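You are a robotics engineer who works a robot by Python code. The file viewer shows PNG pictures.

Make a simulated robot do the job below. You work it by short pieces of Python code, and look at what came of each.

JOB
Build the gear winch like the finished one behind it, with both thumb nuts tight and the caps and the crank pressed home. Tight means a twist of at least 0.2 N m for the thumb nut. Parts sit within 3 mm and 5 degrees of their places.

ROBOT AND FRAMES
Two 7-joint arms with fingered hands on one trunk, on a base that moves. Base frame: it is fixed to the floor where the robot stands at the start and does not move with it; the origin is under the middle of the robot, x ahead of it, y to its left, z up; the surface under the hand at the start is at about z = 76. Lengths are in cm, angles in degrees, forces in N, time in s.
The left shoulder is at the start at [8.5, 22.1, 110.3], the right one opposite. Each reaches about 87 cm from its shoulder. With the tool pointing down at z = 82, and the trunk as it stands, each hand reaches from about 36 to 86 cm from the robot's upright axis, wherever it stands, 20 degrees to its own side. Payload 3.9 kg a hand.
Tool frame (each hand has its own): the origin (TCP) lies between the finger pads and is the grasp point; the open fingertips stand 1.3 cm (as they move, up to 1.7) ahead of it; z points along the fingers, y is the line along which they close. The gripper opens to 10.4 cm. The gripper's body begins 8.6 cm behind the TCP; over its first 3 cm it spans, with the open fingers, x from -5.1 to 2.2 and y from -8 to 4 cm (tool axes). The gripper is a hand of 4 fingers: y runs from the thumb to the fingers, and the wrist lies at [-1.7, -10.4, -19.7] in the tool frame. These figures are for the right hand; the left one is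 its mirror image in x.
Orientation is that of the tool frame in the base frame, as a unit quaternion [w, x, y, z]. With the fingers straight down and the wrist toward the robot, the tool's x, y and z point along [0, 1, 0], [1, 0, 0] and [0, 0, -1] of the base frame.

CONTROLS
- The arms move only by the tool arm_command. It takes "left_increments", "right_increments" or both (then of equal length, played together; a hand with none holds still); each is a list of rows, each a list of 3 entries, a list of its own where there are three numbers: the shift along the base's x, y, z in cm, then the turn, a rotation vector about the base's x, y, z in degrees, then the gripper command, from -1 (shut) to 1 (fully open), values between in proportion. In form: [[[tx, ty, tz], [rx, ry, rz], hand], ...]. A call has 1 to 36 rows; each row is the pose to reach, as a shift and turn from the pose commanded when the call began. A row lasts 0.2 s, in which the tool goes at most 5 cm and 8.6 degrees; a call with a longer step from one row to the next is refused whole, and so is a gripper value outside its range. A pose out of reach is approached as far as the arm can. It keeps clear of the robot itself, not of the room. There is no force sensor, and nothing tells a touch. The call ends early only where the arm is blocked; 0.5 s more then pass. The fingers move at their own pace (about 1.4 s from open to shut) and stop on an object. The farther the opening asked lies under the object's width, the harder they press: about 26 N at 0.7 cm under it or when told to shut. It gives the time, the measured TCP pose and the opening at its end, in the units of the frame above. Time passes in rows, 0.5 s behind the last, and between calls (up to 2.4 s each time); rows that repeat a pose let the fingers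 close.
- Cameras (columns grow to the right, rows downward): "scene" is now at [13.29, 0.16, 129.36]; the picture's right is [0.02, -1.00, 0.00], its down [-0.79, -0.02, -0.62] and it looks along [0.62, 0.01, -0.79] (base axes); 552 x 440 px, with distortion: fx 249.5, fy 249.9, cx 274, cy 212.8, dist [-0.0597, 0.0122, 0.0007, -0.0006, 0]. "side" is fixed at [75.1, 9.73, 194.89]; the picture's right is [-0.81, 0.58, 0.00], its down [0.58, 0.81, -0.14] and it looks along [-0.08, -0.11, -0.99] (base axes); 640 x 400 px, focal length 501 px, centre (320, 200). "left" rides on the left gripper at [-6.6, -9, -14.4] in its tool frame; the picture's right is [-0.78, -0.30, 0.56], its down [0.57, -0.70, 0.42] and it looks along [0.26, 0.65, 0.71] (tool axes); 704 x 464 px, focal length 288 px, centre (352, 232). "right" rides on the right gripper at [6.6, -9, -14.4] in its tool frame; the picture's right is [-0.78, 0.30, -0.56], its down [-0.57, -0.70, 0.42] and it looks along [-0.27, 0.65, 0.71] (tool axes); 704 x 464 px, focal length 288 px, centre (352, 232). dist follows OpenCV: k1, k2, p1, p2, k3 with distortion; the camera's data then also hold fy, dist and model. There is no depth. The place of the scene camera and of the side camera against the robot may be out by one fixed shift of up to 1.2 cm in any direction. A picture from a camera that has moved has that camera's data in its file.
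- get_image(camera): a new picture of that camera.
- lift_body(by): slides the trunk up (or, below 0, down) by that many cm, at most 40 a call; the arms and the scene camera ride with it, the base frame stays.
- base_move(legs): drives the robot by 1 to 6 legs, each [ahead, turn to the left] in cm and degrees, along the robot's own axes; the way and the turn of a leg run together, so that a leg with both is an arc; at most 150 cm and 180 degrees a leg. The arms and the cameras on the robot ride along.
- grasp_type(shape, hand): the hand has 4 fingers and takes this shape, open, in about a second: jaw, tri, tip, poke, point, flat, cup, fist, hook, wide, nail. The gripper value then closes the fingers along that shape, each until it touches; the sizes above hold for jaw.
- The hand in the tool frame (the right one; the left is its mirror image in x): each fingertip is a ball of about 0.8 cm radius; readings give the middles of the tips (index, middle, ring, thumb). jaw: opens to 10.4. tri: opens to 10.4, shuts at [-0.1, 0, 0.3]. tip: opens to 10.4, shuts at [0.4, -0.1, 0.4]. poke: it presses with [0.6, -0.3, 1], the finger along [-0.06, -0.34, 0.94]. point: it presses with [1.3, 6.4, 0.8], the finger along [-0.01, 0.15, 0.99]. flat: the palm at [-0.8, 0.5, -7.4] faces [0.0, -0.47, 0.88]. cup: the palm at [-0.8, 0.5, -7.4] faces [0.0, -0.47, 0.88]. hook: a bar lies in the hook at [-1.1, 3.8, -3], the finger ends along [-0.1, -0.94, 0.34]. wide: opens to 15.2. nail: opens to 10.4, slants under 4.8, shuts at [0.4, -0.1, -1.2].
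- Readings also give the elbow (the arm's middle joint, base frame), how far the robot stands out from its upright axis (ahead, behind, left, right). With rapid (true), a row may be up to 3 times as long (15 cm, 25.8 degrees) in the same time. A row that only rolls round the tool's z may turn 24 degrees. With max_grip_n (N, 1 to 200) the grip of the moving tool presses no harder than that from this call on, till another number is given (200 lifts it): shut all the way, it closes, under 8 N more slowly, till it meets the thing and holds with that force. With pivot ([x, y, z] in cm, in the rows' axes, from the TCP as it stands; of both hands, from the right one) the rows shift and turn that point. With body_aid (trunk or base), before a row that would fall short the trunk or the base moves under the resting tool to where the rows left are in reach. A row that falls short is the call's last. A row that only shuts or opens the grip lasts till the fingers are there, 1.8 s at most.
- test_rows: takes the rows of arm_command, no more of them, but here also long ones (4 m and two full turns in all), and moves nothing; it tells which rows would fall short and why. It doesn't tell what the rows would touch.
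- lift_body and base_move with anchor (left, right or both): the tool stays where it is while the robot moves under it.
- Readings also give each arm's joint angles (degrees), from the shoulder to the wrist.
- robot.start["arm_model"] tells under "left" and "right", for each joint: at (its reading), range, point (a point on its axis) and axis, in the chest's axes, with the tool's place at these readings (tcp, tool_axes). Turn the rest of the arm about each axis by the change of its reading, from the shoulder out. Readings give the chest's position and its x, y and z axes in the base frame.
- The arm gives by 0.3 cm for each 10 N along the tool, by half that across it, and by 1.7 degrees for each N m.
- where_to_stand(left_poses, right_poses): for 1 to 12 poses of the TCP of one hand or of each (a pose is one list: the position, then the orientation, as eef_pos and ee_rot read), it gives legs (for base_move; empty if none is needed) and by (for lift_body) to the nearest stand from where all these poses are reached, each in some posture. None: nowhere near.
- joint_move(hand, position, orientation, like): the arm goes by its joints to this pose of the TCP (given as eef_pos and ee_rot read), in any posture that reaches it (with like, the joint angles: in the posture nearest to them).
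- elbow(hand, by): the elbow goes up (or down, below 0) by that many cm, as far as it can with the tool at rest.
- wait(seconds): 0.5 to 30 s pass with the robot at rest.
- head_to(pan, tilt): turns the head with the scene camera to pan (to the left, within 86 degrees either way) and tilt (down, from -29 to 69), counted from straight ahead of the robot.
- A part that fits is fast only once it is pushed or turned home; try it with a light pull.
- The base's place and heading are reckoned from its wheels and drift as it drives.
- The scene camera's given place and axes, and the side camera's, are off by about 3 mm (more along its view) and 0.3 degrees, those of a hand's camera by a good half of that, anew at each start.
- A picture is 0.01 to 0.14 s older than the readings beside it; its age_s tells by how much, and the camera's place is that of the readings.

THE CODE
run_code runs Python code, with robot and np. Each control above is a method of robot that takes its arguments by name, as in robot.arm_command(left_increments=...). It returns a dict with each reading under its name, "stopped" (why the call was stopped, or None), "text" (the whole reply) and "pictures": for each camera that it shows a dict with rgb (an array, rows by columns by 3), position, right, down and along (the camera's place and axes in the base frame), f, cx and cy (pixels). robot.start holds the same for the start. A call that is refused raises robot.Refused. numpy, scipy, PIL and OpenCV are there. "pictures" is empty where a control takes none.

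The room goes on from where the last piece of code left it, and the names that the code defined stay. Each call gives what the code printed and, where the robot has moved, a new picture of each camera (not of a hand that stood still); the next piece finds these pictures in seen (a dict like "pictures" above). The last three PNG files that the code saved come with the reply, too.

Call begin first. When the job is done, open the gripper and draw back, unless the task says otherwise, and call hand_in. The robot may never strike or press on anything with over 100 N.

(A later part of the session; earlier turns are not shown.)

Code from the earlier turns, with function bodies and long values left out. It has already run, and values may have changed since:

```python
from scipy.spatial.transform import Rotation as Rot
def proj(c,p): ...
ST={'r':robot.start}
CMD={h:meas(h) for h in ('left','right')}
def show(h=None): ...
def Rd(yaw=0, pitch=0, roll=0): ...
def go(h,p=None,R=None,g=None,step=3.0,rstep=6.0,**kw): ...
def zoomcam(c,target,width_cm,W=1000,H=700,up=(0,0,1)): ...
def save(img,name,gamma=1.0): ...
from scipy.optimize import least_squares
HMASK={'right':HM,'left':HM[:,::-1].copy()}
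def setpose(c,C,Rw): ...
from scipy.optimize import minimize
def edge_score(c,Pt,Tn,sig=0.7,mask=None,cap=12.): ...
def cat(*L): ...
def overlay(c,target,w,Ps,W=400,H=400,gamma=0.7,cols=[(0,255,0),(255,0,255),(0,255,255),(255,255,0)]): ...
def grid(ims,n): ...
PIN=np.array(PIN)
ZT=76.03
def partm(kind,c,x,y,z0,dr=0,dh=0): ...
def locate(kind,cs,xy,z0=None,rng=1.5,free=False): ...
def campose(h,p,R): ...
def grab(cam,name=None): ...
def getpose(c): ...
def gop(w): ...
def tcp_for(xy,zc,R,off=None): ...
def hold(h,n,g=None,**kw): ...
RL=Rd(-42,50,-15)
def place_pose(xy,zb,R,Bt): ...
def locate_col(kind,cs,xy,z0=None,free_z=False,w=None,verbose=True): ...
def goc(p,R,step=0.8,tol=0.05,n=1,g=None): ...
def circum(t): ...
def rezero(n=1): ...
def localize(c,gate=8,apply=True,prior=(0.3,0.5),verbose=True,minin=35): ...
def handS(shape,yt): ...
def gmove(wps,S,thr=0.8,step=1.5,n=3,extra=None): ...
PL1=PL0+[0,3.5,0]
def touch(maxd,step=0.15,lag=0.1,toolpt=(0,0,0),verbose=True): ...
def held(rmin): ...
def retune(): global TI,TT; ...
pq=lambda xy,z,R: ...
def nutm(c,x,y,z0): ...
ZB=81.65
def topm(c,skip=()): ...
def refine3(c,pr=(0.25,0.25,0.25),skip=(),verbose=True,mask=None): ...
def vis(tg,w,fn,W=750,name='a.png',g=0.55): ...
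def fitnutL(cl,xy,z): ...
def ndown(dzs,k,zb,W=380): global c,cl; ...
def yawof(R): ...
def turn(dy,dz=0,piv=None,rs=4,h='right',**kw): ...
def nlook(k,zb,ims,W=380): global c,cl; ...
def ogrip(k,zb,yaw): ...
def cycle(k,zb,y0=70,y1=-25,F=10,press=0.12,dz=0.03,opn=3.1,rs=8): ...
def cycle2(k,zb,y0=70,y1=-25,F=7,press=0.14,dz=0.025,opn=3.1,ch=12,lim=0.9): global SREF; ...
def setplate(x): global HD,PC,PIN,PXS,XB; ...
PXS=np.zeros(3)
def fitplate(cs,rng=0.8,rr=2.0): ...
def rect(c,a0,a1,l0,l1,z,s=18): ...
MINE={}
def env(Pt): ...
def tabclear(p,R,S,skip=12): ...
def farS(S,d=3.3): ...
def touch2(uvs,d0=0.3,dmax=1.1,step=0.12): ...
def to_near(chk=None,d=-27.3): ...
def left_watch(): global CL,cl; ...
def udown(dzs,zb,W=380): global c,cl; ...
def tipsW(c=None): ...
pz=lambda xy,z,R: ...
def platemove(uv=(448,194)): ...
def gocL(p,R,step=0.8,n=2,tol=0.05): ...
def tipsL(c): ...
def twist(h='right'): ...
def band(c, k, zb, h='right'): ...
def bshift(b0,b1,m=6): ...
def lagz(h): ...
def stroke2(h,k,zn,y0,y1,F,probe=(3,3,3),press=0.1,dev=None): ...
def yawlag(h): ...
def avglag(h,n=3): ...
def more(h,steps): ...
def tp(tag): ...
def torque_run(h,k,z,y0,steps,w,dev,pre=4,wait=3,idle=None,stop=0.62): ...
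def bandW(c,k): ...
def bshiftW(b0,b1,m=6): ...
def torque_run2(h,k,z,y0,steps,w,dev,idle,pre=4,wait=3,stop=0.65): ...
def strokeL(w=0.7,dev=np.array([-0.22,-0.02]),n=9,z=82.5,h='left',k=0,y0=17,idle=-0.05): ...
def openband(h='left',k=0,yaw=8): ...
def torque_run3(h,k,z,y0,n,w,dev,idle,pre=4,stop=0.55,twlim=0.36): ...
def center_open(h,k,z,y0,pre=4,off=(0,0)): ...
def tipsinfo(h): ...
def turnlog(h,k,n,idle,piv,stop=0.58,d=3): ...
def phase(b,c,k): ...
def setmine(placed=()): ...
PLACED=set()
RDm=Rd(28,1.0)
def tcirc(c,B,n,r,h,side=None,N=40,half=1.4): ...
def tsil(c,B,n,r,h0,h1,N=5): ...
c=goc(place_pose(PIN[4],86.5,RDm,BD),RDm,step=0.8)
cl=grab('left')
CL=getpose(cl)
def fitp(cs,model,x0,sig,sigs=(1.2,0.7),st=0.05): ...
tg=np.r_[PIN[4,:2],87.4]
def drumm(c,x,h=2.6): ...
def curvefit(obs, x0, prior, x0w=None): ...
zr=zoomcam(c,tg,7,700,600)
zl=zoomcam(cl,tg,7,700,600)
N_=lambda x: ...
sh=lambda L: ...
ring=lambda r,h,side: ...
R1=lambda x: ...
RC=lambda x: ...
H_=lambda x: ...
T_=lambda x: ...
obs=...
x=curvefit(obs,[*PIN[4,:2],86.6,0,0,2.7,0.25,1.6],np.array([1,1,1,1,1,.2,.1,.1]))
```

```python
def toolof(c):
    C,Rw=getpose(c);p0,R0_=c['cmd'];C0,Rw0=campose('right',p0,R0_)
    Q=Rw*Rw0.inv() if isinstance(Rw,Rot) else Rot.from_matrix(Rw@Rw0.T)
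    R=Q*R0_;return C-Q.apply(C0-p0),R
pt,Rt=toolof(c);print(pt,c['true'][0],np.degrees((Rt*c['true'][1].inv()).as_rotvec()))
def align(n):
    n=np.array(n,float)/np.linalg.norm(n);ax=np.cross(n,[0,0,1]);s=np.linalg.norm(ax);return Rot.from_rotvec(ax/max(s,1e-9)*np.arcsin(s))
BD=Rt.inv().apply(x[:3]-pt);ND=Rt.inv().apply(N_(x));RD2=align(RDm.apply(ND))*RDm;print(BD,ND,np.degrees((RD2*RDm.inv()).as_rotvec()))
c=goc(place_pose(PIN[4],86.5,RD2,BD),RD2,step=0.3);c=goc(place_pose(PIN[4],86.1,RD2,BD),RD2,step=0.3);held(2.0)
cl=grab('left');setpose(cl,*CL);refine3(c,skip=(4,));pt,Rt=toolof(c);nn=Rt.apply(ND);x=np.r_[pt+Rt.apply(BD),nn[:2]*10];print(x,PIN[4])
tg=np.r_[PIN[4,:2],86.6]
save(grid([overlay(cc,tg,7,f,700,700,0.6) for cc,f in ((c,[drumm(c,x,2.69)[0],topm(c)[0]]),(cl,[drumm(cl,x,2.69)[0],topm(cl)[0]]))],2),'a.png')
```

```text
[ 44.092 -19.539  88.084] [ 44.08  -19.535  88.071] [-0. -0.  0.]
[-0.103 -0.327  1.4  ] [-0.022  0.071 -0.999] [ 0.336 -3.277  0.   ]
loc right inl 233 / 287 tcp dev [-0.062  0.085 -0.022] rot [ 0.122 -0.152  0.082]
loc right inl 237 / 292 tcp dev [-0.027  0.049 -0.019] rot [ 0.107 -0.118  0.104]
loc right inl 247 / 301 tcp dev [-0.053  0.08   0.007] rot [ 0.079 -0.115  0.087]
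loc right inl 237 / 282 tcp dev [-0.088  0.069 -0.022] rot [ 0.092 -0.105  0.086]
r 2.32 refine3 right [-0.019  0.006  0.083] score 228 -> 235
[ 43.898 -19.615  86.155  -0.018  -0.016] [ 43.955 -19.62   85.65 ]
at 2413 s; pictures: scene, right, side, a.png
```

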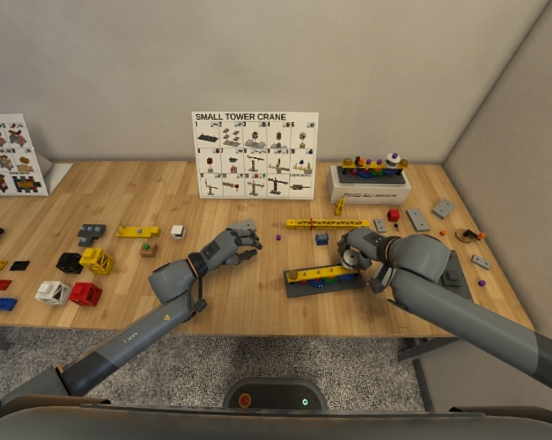

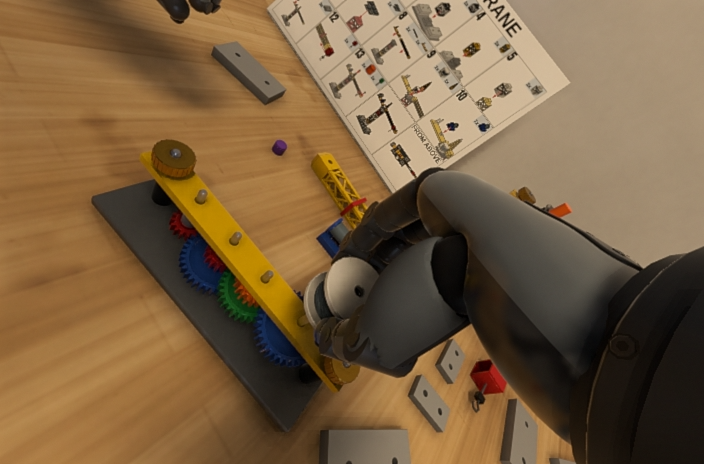

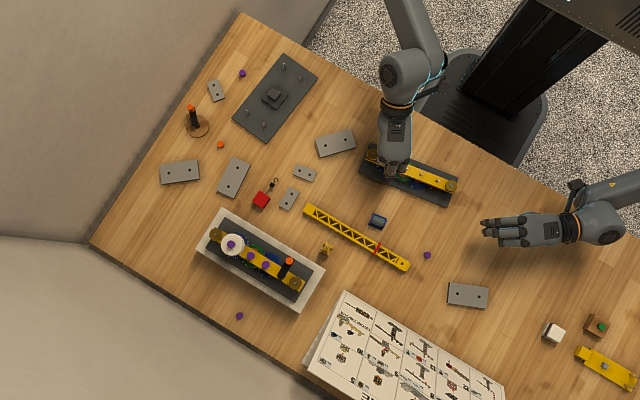

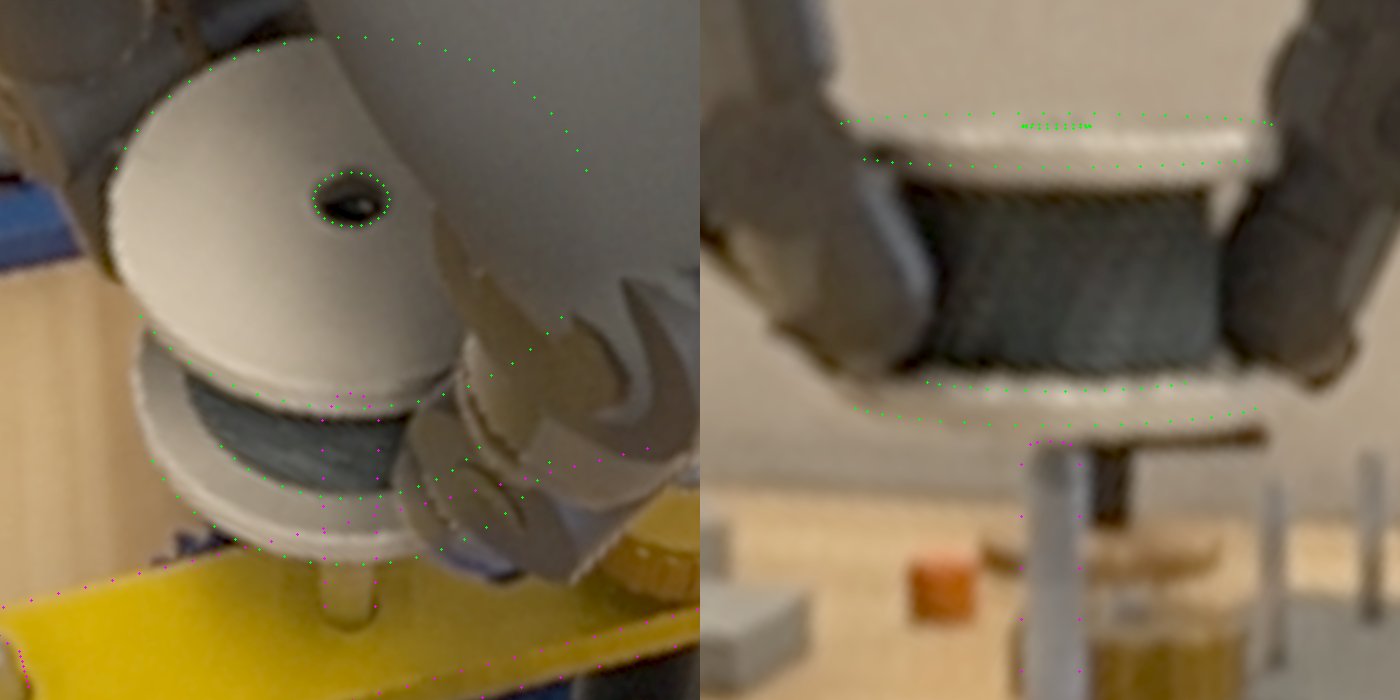

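```python
def stepdown(dzs,tg,w,W=400,step=0.15,dxy=(0,0)):
    p0,R=CMD['right'];p0=p0.copy();ims=[]
    for dz in dzs:
        go('right',p0+np.r_[dxy,-dz],R,step=step)
        c=grab('right');o=localize(c,verbose=False);cl=grab('left');setpose(cl,*CL)
        print(dz,'dev',(o[0]-CMD['right'][0]).round(2) if o else None,ST['r']['right_opening'],np.array(ST['r']['right_fingertips'])[[0,1,3]].tolist())
        ims+=[overlay(cc,tg,w,[],W,W,0.55) for cc in(c,cl)]
    save(grid(ims[::2]+ims[1::2],len(dzs)),'a.png');return c,cl
c,cl=stepdown([0.5,0.8,1.2],np.r_[PIN[4,:2],86.0],7)
```

```text
0.5 dev [-0.1   0.1  -0.02] 2.66 [[0.83, 1.87, 0.36], [-1.12, 1.99, 0.44], [0.03, -2.47, 0.29]]
0.8 dev [-0.08  0.1  -0.01] 2.67 [[0.76, 1.9, 0.43], [-1.12, 1.99, 0.44], [0.03, -2.47, 0.29]]
1.2 dev [-0.07  0.1  -0.  ] 2.67 [[0.76, 1.9, 0.43], [-1.04, 1.89, 0.41], [0.03, -2.47, 0.29]]
at 2416 s; pictures: scene, right, side, a.png
```

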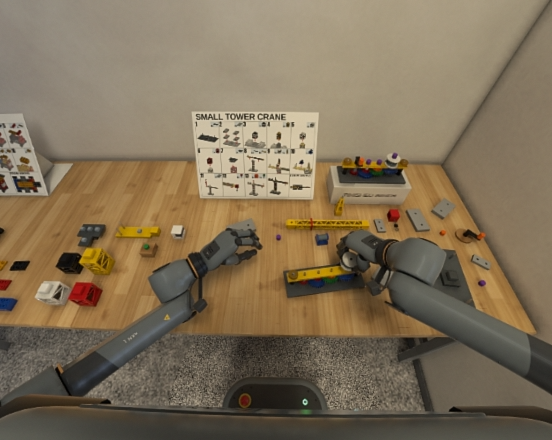

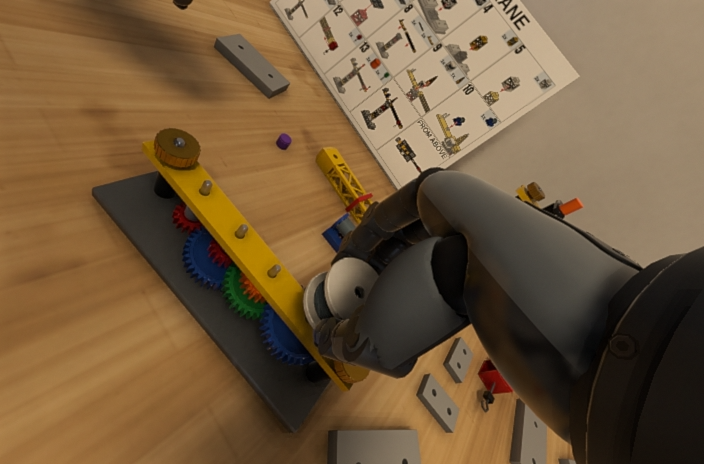

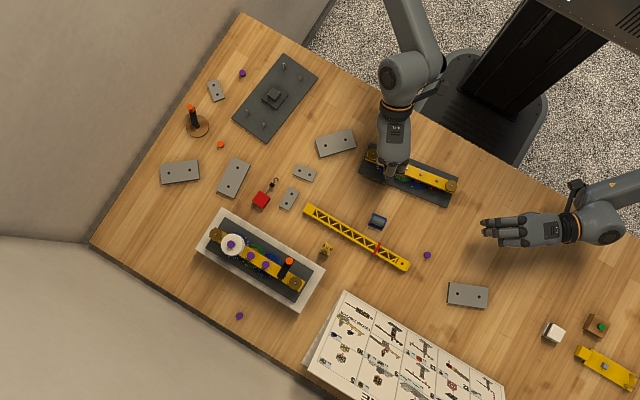

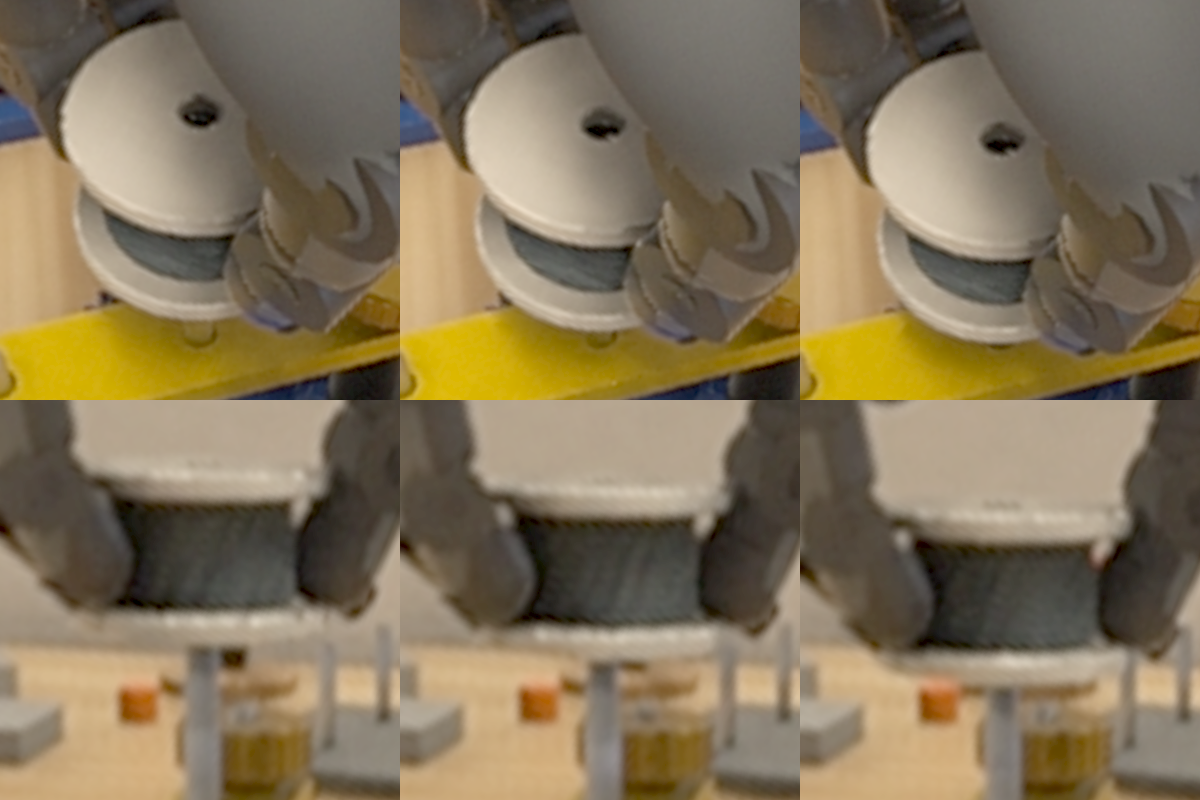

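```python
c,cl=stepdown([1.2,2.4,3.1],np.r_[PIN[4,:2],83.8],8,step=0.3)
```

```text
1.2 dev [-0.03  0.11  0.06] 2.67 [[0.76, 1.9, 0.43], [-1.04, 1.89, 0.41], [-0.08, -2.58, 0.24]]
2.4 dev [-0.04  0.12  0.03] 2.67 [[0.76, 1.9, 0.43], [-1.04, 1.89, 0.41], [-0.08, -2.58, 0.24]]
3.1 dev [-0.   0.1  0. ] 2.69 [[0.76, 1.9, 0.43], [-1.04, 1.89, 0.41], [-0.08, -2.58, 0.24]]
at 2419 s; pictures: scene, right, side, a.png
```

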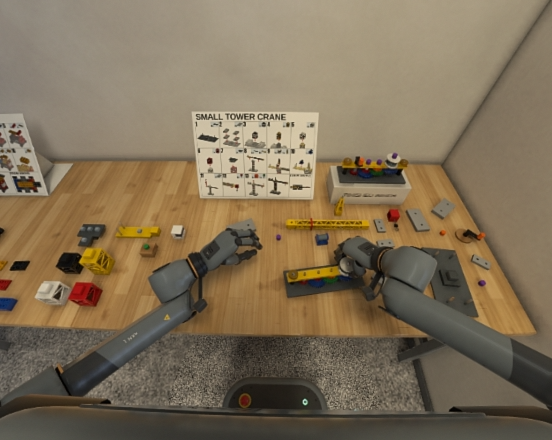

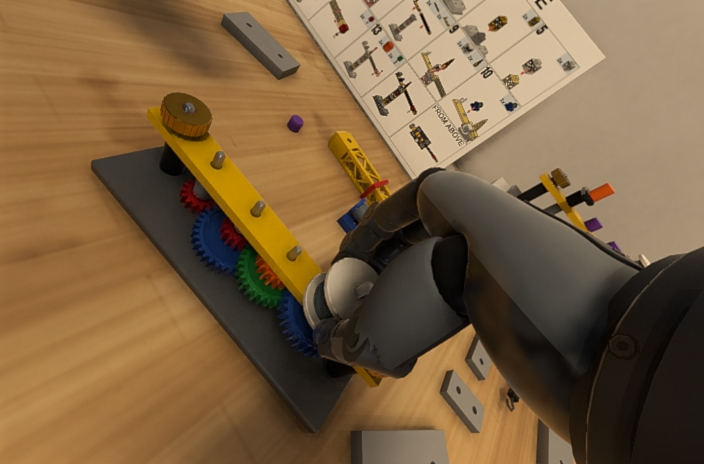

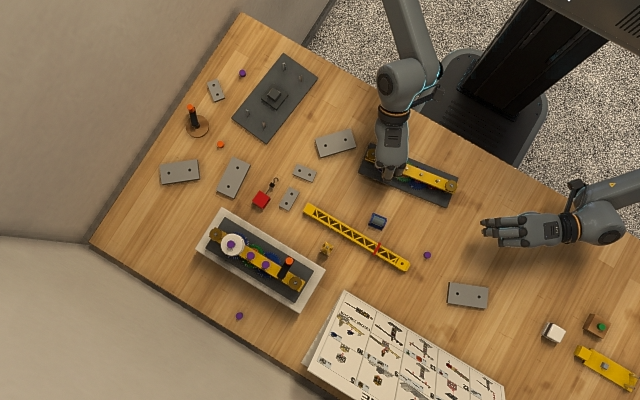

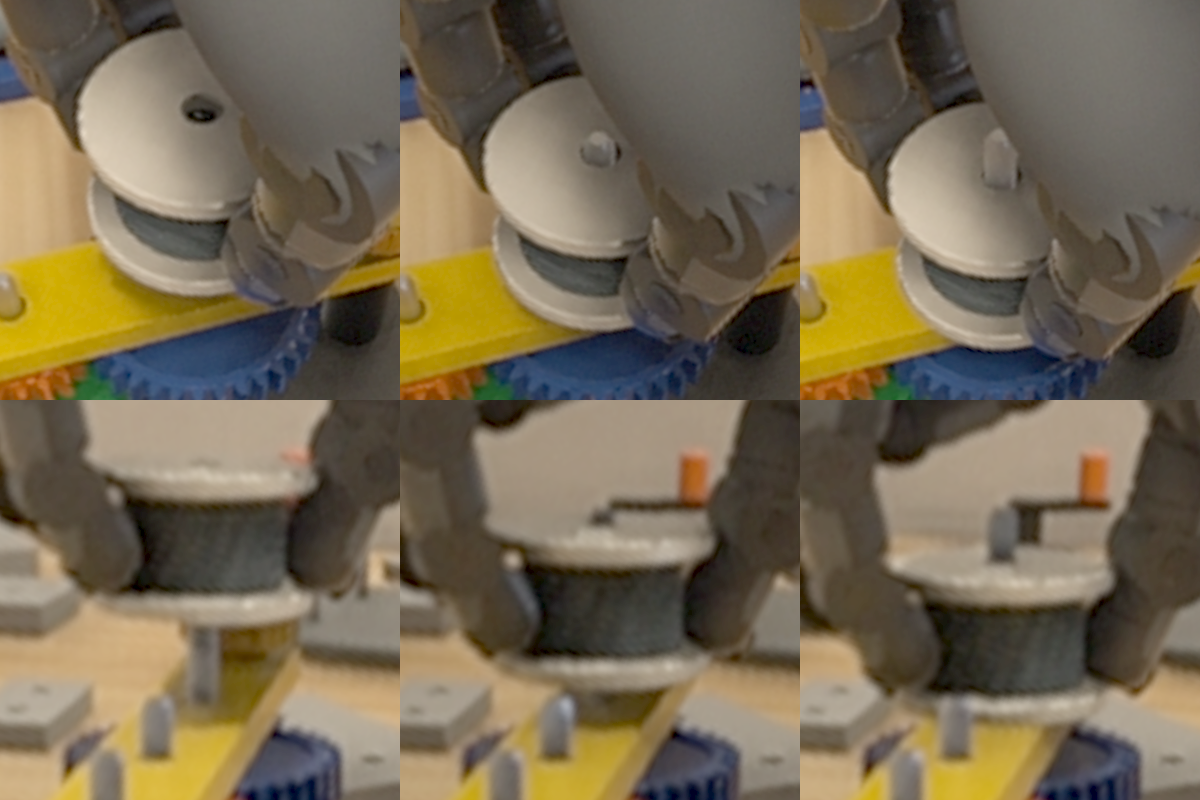

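```python
go('right',CMD['right'][0]-[0,0,0.12],step=0.2)
hold('right',1,gop(3.6));hold('right',1);hold('right',1,gop(6.2));hold('right',2);print(ST['r']['right_fingertips'])
go('right',np.r_[CMD['right'][0][:2],89.5],step=1.0)
PLACED.add('drum');FREE={1,2,3};setmine()
c=grab('right');localize(c);cl=grab('left');setpose(cl,*CL)
x=fitplate([c,cl],0.2,1.0);print(x-PXS)
x=np.r_[PIN[4,:2],ZB,0,0]
vis(np.r_[PIN[4,:2],83.3],10,lambda cc:[drumm(cc,x,2.69)[0],topm(cc)[0]],700)
```

```text
[[1.0, 3.9, 0.35], [-1.1, 3.93, 0.34], [-2.9, -0.76, -5.41], [-0.04, -3.92, 0.39]]
loc right inl 234 / 279 tcp dev [ 0.035  0.205 -0.022] rot [ 0.131 -0.127  0.09 ]
plate [-1.562 -0.91  -2.667] score 488
[0. 0. 0.]
at 2425 s; pictures: scene, right, side, a.png
```

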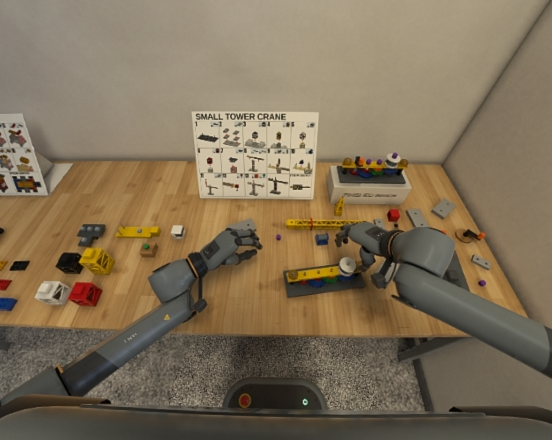

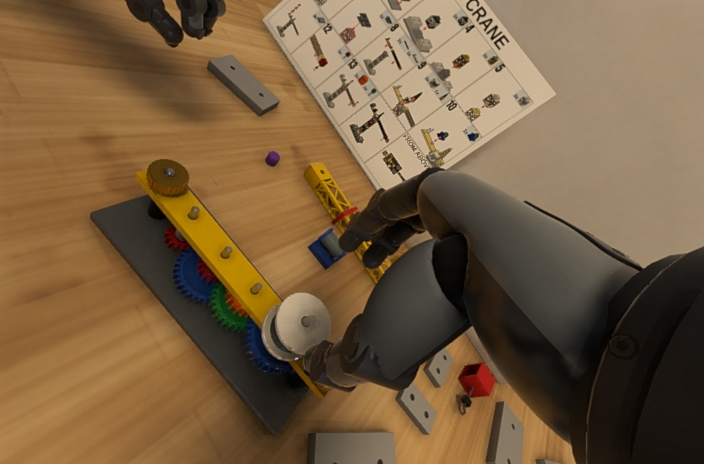

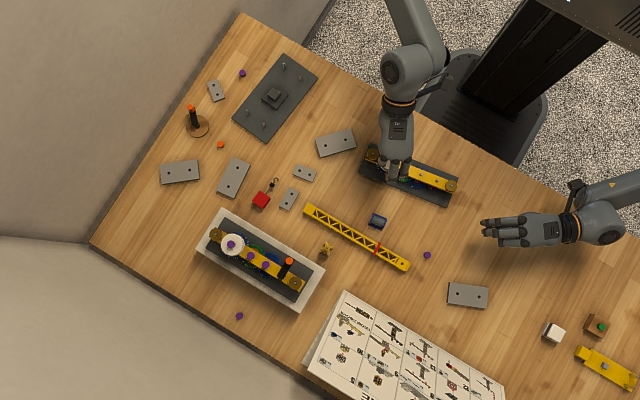

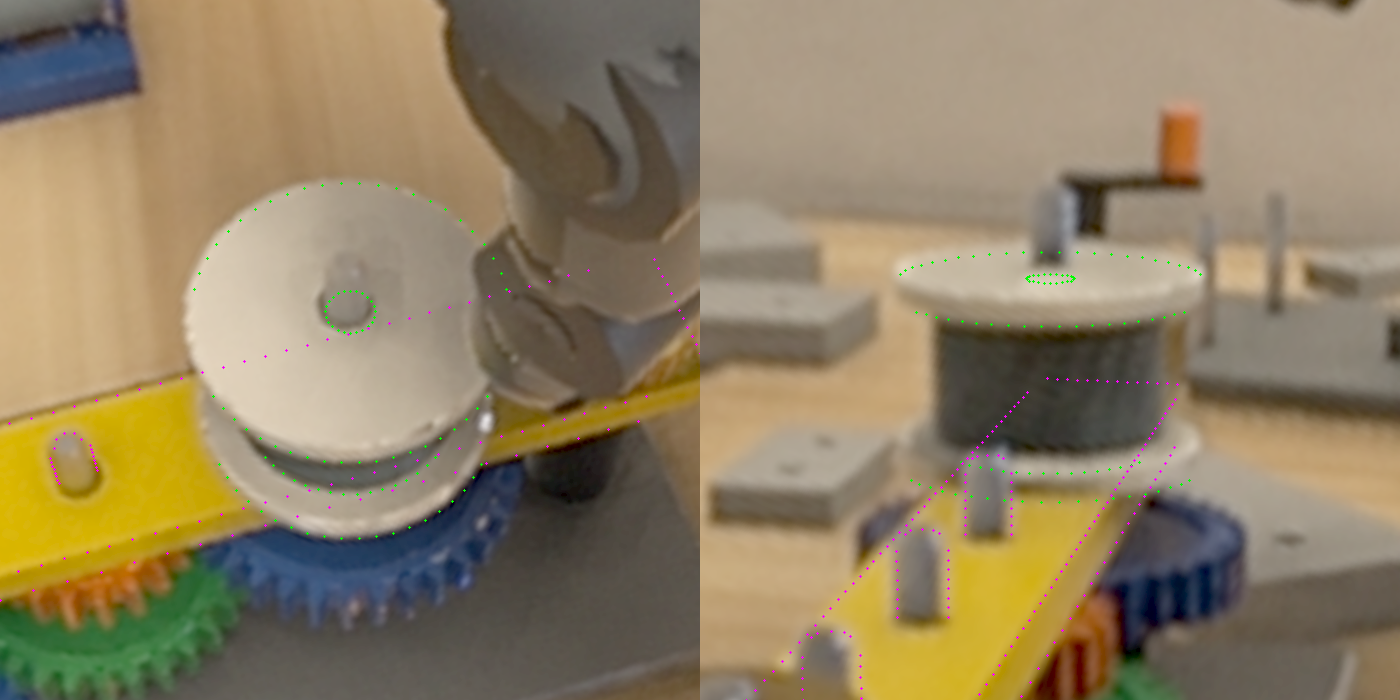

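```python
MINE['drum']=(PIN[4,:2].copy(),2.2,81.6,84.55)
x1=locate_col('cap',[c,cl],[57.42,-1.07]);x1b=locate('cap',[c,cl],[57.42,-1.07],rng=0.45);print(x1,x1b)
S=handS('tri',1.5);So=handS('tri',2.1);OFFC=np.array([-0.1,-0.12,0.35])
def clearx(p,R,S,skip):
    A=np.c_[p+R.apply(S[:,:3]),S[:,3]];o=env(A[:,:3]);o={k:(v-A[:,3]) for k,v in o.items() if k not in skip};k=min(o,key=lambda k:o[k].min());i=o[k].argmin();return round(float(o[k][i]),2),k,int(i)
for yaw in (0,10,20,28,35,45,55):
    R=Rd(yaw,1);print(yaw,'pick',clearx(tcp_for(x1,ZT+0.8,R,OFFC),R,So,('table',)),'pin3',clearx(tcp_for(PIN[3],ZB+0.8,R,OFFC),R,S,('mybar','pin3')),clearx(tcp_for(PIN[3],ZB+0.8,R,OFFC),R,So,('mybar','pin3')))
vis(np.r_[x1[:2],ZT+0.7],4,lambda cc:[partm('cap',cc,*x1[:2],ZT)[0]],450)
```

```text
col fit [57.514 -1.011 -0.099  0.   ] inl 0.69
[57.514 -1.011 -0.099  0.   ] [57.543 -1.001]
0 pick (0.76, 'jib', 29) pin3 (0.26, 'drum', 32) (0.49, 'pin4', 38)
10 pick (1.36, 'jib', 30) pin3 (0.59, 'drum', 32) (0.68, 'pin4', 39)
20 pick (1.75, 'jib', 36) pin3 (0.65, 'pin4', 39) (0.65, 'pin4', 39)
28 pick (1.84, 'jib', 36) pin3 (0.76, 'pin4', 39) (0.76, 'pin4', 39)
35 pick (2.0, 'jib', 36) pin3 (0.74, 'drum', 7) (0.84, 'drum', 7)
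45 pick (2.1, 'jib', 38) pin3 (0.31, 'drum', 7) (0.34, 'drum', 7)
55 pick (2.27, 'jib', 39) pin3 (-0.12, 'drum', 7) (-0.17, 'drum', 7)
at 2425 s; pictures: a.png
```

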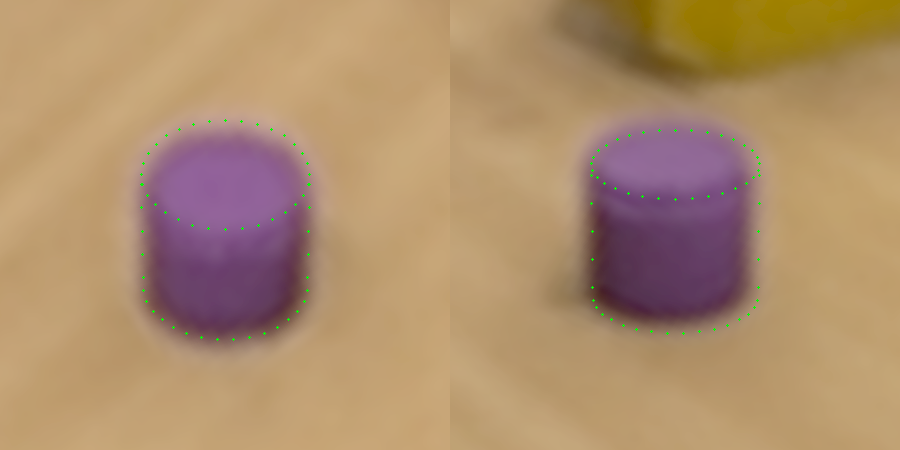

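```python
go('left',PL1+[2,11,0],RL,step=3)
RC=Rd(28,1.0);hold('right',1,gop(2.6));hold('right',2);So=handS('tri',2.1)
xc=x1[:2].copy()
gmove([(np.r_[50,-12,90.],RC),(tcp_for(xc,ZT+9,RC,OFFC),RC),(tcp_for(xc,ZT+4.5,RC,OFFC),RC)],So,thr=1.0,step=2.0,n=6)
retune();c=rezero();x=locate_col('cap',[c],xc);xb=locate('cap',[c],x[:2],rng=0.3);print(x,xb);xc=x[:2].copy()
c=goc(tcp_for(xc,ZT+2.4,RC,OFFC),RC,step=0.8);x=locate_col('cap',[c],xc);xb=locate('cap',[c],x[:2],rng=0.3);print(x,xb);show('right');print(ST['r']['right_fingertips'])
cl=grab('left');localize(cl,gate=16,prior=(0.6,0.8));CLp=getpose(cl)
vis(np.r_[xc,ZT+1.3],7,lambda cc:[partm('cap',cc,*x[:2],ZT)[0]],600)
```

```text
min clear 2.73 now (np.float64(2.481519505310659), 'jib', np.int64(32))
loc right inl 129 / 179 tcp dev [-0.109 -0.054 -0.035] rot [ 0.096 -0.231  0.12 ]
heading 25.045735008124428
loc right inl 131 / 172 tcp dev [-0.431  0.096  0.048] rot [-0.019  0.012 -0.007]
col fit [57.437 -1.046 -0.04   0.   ] inl 0.81
[57.437 -1.046 -0.04   0.   ] [56.753 -0.719]
loc right inl 135 / 188 tcp dev [-0.018 -0.003  0.079] rot [ 0.077 -0.211  0.134]
loc right inl 125 / 177 tcp dev [-0.011 -0.008  0.02 ] rot [ 0.082 -0.178  0.104]
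col fit [57.47  -1.11  -0.029  0.   ] inl 0.89
[57.47  -1.11  -0.029  0.   ] [57.77 -0.81]
right pos [57.723 -0.956 78.56 ] dev [ 0.216 -0.054 -0.151] drot [ 0.132 -0.48   0.12 ] open 2.54 elbow [34.48, -18.2, 103.1] j [30.8, 25.2, -58.8, 85.6, 16.8, -48.4, 38.0]
[[0.86, 2.06, 0.44], [-1.08, 2.04, 0.36], [-2.9, -0.76, -5.41], [0.03, -2.22, 0.2]]
loc skipped 8
at 2434 s; pictures: scene, right, left, side, a.png
```

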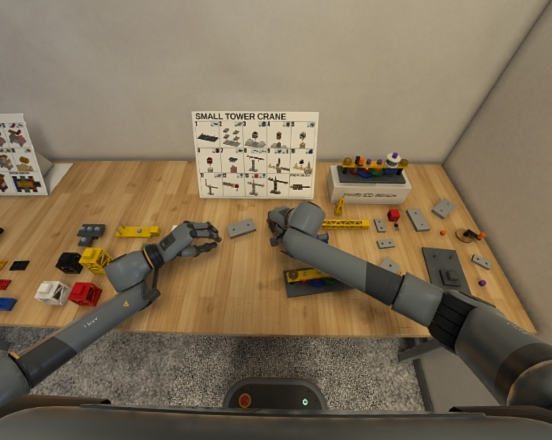

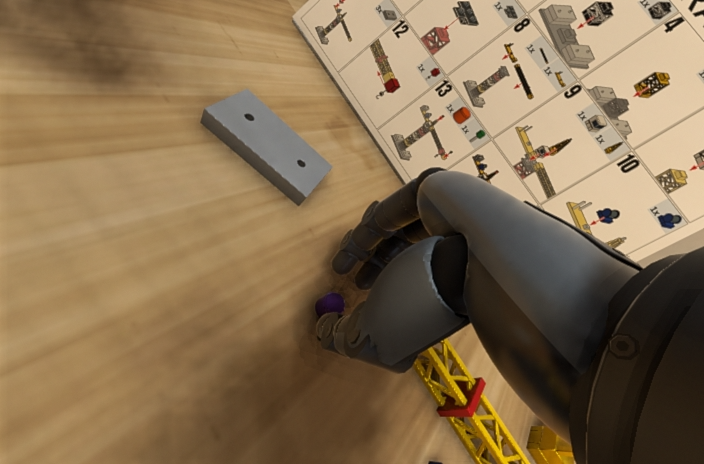

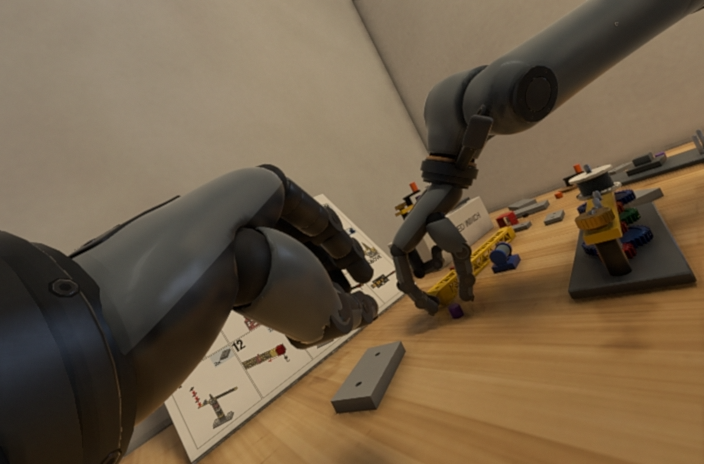

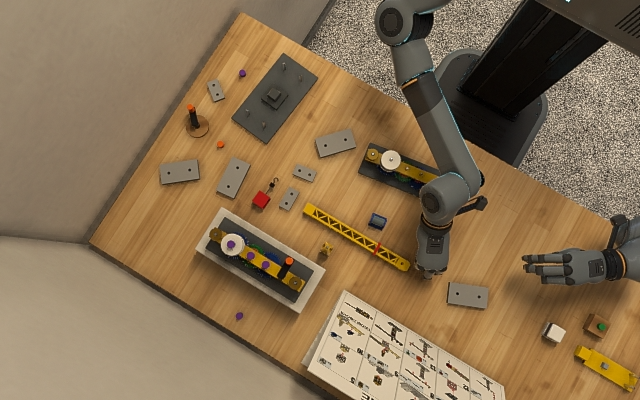

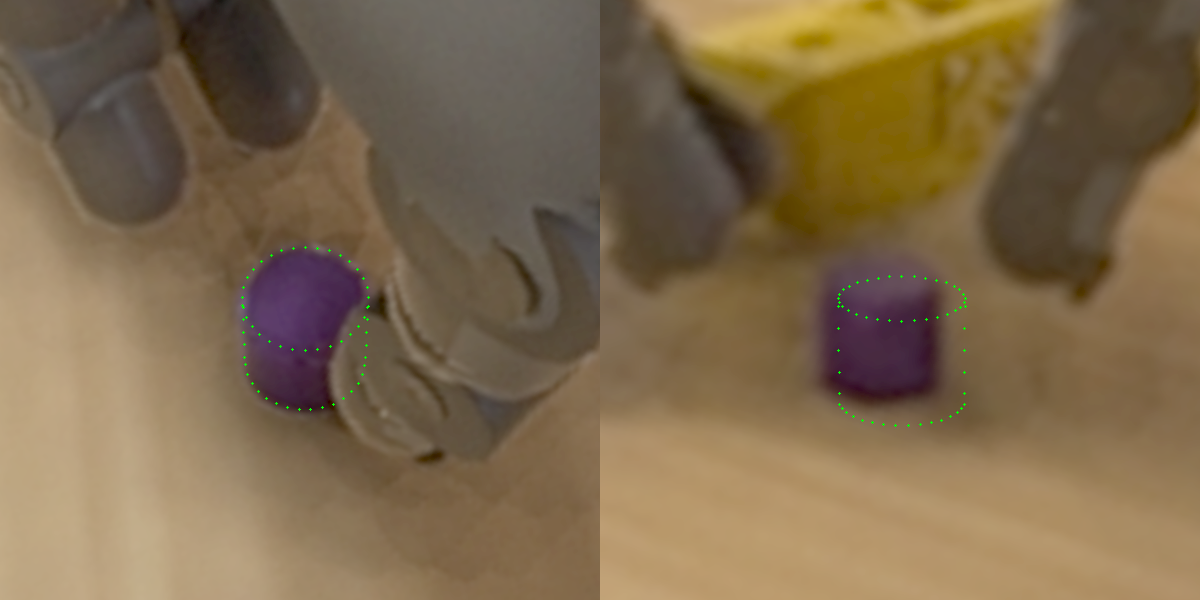

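```python
xc=(x[:2]+xc)/2
c=goc(tcp_for(xc,ZT+1.2,RC,OFFC),RC,step=0.5)
d,lag=touch(0.6,0.12,0.08);print(d,lag,CMD['right'][0])
c=grab('right');o=localize(c);print(o[0]+o[1].apply(OFFC)-[0,0,ZT])
cl=grab('left');setpose(cl,*CLp)
vis(np.r_[xc,ZT+1.0],6,lambda cc:[],500)
```

```text
loc right inl 115 / 183 tcp dev [-0.11   0.065  0.217] rot [ 0.115 -0.138  0.12 ]
loc right inl 116 / 191 tcp dev [-0.082  0.064  0.162] rot [ 0.076 -0.186  0.035]
cmd 0.12 lag 0.036 [0.011 0.001] [ 0.002  0.    -0.004] 30 [0. 0. 0.]
cmd 0.24 lag 0.152 [0.022 0.037] [-0.002  0.001 -0.008] 31 [0. 0. 0.]
0.24 0.15196253045261418 [57.606 -0.995 77.146]
loc right inl 122 / 183 tcp dev [-0.034  0.083  0.317] rot [ 0.091 -0.183  0.074]
[57.52  -1.053  1.081]
at 2437 s; pictures: scene, right, side, a.png
```

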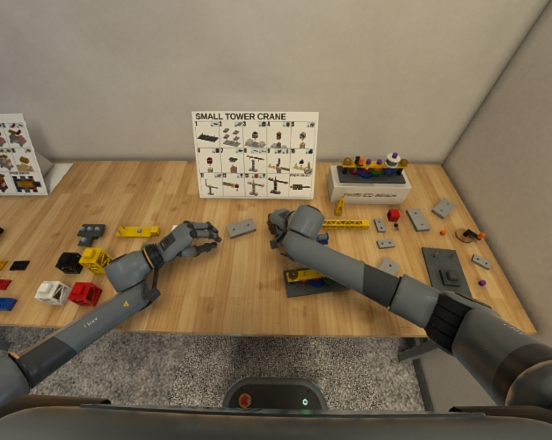

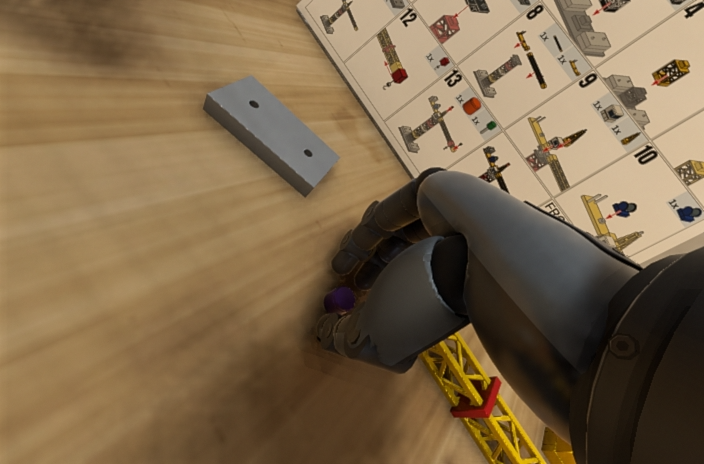

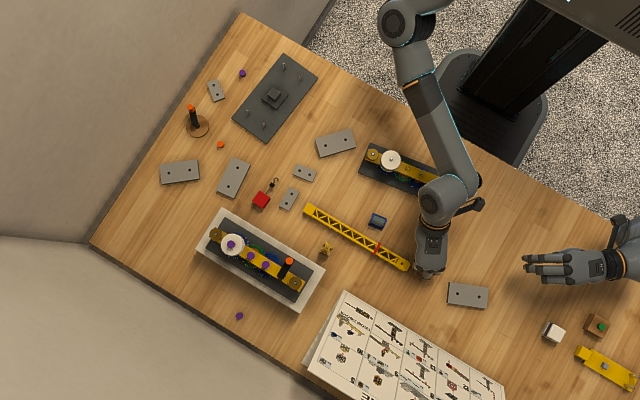

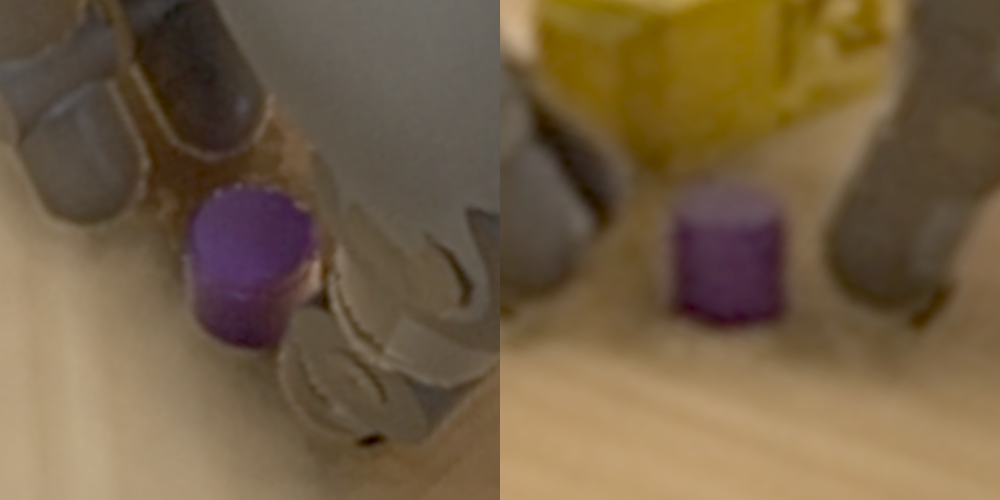

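```python
hold('right',1,-1,max_grip_n=4);r=hold('right',4);print(r['right_opening'],r['right_fingertips'],circum(r['right_fingertips']))
c1=grab('right');localize(c1);cl1=grab('left');setpose(cl1,*CLp)
go('right',CMD['right'][0]+[0,0,0.5],step=0.17);go('right',CMD['right'][0]+[0,0,1.2],step=0.6);r=ST['r'];print(r['right_opening'],r['right_fingertips'],circum(r['right_fingertips']))
c=grab('right');localize(c);cl=grab('left');setpose(cl,*CLp)
save(grid([overlay(cc,np.r_[xc,ZT+1.0+dz],6,[],450,450,0.55) for cc,dz in((c1,0),(cl1,0),(c,1.5),(cl,1.5))],2),'a.png')
```

```text
0.56 [[0.82, 0.99, 0.43], [-1.15, 0.66, 0.46], [-2.92, -0.67, -6.08], [0.01, -1.62, 0.23]] (array([ 0.005, -0.188]), np.float64(1.4323660457736882))
loc right inl 117 / 181 tcp dev [-0.061  0.095  0.311] rot [ 0.088 -0.195  0.106]
0.3 [[0.82, 0.99, 0.43], [-1.13, 0.85, 0.44], [-3.1, -0.64, -6.12], [-0.1, -1.45, 0.34]] (array([-0.084, -0.062]), np.float64(1.3876731213589315))
loc right inl 126 / 184 tcp dev [-0.07   0.028  0.169] rot [ 0.094 -0.24   0.024]
at 2441 s; pictures: scene, right, side, a.png
```

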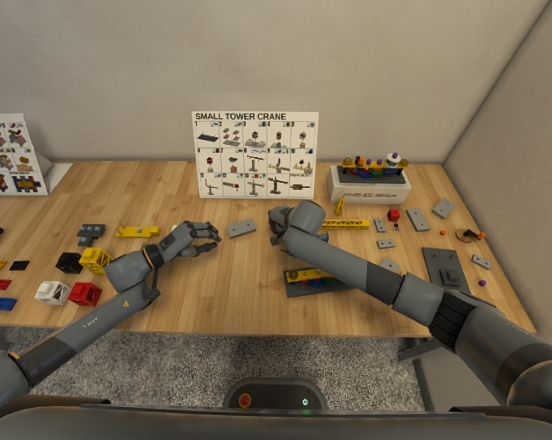

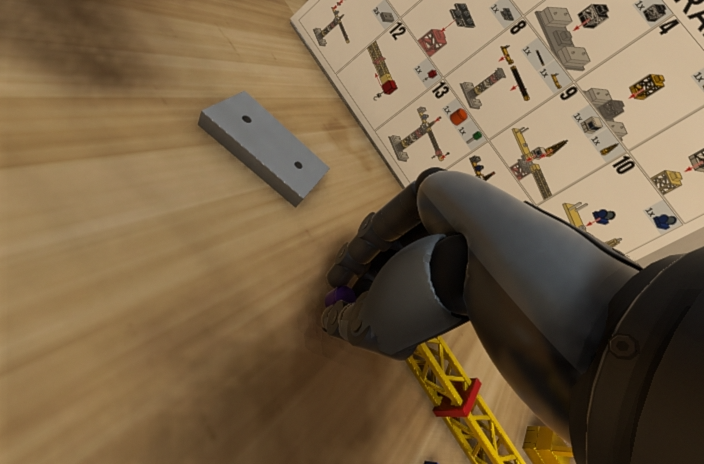

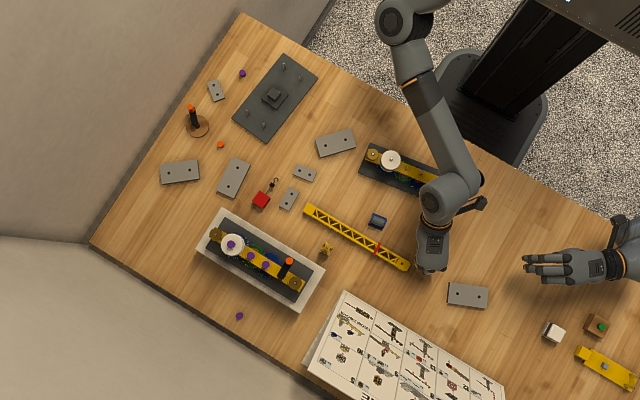

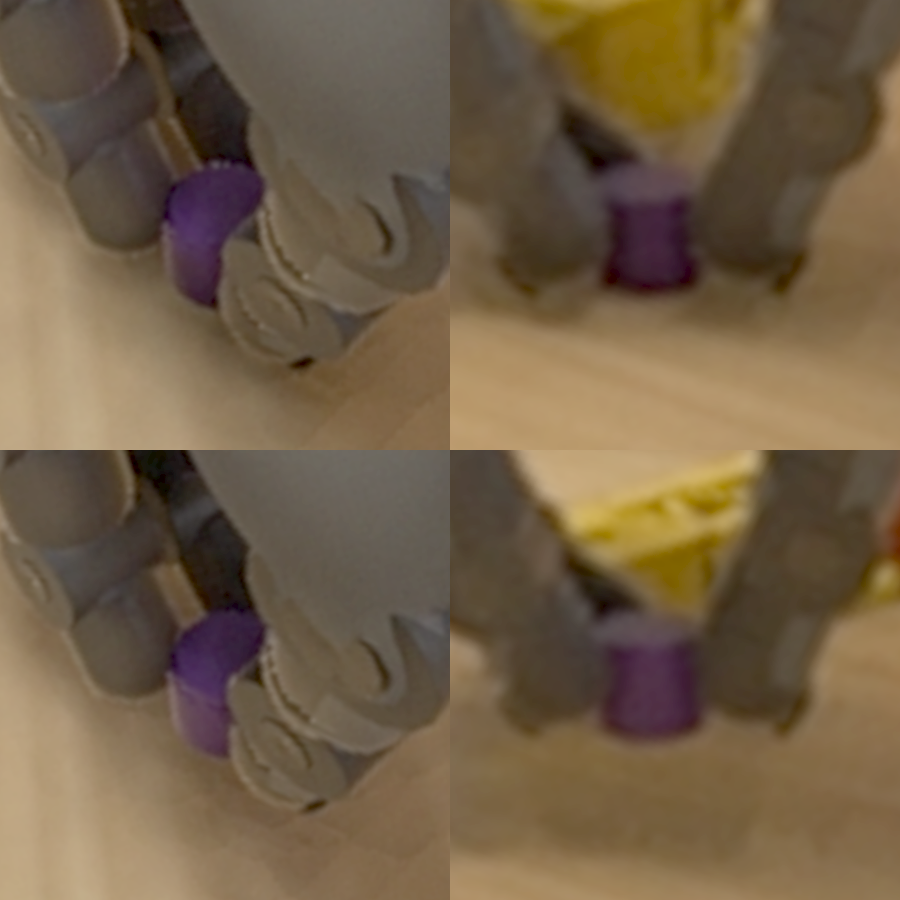

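```python
BC=np.array([-0.08,-0.06,1.33]);S=handS('tri',1.5)
p0=CMD['right'][0];gmove([(np.r_[p0[:2],88.0],RC)],S,thr=0.8,step=1.0,n=8);held(1.2)
gmove([(place_pose(PIN[3],86.8,RC,BC),RC)],S,thr=0.8,step=1.0,n=8);held(1.2)
retune();rezero();show('right')
cl=left_watch()
c=goc(place_pose(PIN[3],84.5,RC,BC),RC,step=0.6);c=goc(place_pose(PIN[3],83.5,RC,BC),RC,step=0.5);held(1.2)
cl=grab('left');setpose(cl,*CL);refine3(c,skip=(3,));refine3(cl);CL=getpose(cl)
def capm(c,x,r=0.7,h=1.3):
    B=x[:3];n=[x[3]/10,x[4]/10,1];return cat(tcirc(c,B,n,r,h,None,32),tcirc(c,B,n,r,0,'near',24,1.4),tsil(c,B,n,r,0.1,h-0.1,6))
pt,Rt=toolof(c);x=np.r_[pt+Rt.apply(BC),0,0];print(x,PIN[3],ST['r']['right_fingertips'])
tg=np.r_[PIN[3,:2],83.4]
save(grid([overlay(cc,tg,5,[capm(cc,x)[0],topm(cc)[0]],700,700,0.55) for cc in (c,cl)],2),'a.png')
```

```text
min clear 2.17 now (np.float64(8.847713506873582), 'jib', np.int64(32))
r 1.41 min clear 2.91 now (np.float64(2.8902873966959515), 'drum', np.int64(10))
r 1.41 loc right inl 220 / 269 tcp dev [-0.008  0.03   0.029] rot [0.162 0.11  0.066]
heading 24.9934585214348
loc right inl 226 / 268 tcp dev [-0.294 -0.008  0.   ] rot [-0.042  0.005 -0.008]
right pos [ 43.594 -15.357  88.15 ] dev [ 0.294  0.008 -0.   ] drot [ 0.042 -0.005  0.008] open 0.37 elbow [29.12, -38.05, 110.25] j [4.2, 61.1, -43.6, 133.1, 20.8, -53.6, 38.1]
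loc left inl 25 / 42 tcp dev [-0.008 -0.125 -0.12 ] rot [ 0.055  0.352 -0.192]
loc left inl 25 / 36 tcp dev [-0.006 -0.122 -0.121] rot [ 0.001 -0.001 -0.003]
refine3 left [-0.067  0.037  0.021] score 232 -> 245
[ 0.195 -0.008 -0.113]
loc right inl 235 / 286 tcp dev [-0.046  0.073  0.048] rot [-0.209 -0.094 -0.31 ]
loc right inl 220 / 271 tcp dev [0.065 0.002 0.083] rot [-0.217 -0.106 -0.238]
loc right inl 230 / 291 tcp dev [0.012 0.048 0.054] rot [-0.233 -0.084 -0.233]
loc right inl 231 / 287 tcp dev [0.025 0.1   0.123] rot [-0.194 -0.081 -0.225]
r 1.41 refine3 right [-0.023  0.008  0.02 ] score 173 -> 174
refine3 left [-0.033  0.095  0.039] score 246 -> 247
[ 43.311 -15.425  83.595   0.      0.   ] [ 43.318 -15.486  82.75 ] [[0.82, 0.99, 0.43], [-1.13, 0.85, 0.44], [-3.1, -0.64, -6.12], [-0.02, -1.51, 0.34]]
at 2453 s; pictures: scene, right, left, side, a.png
```

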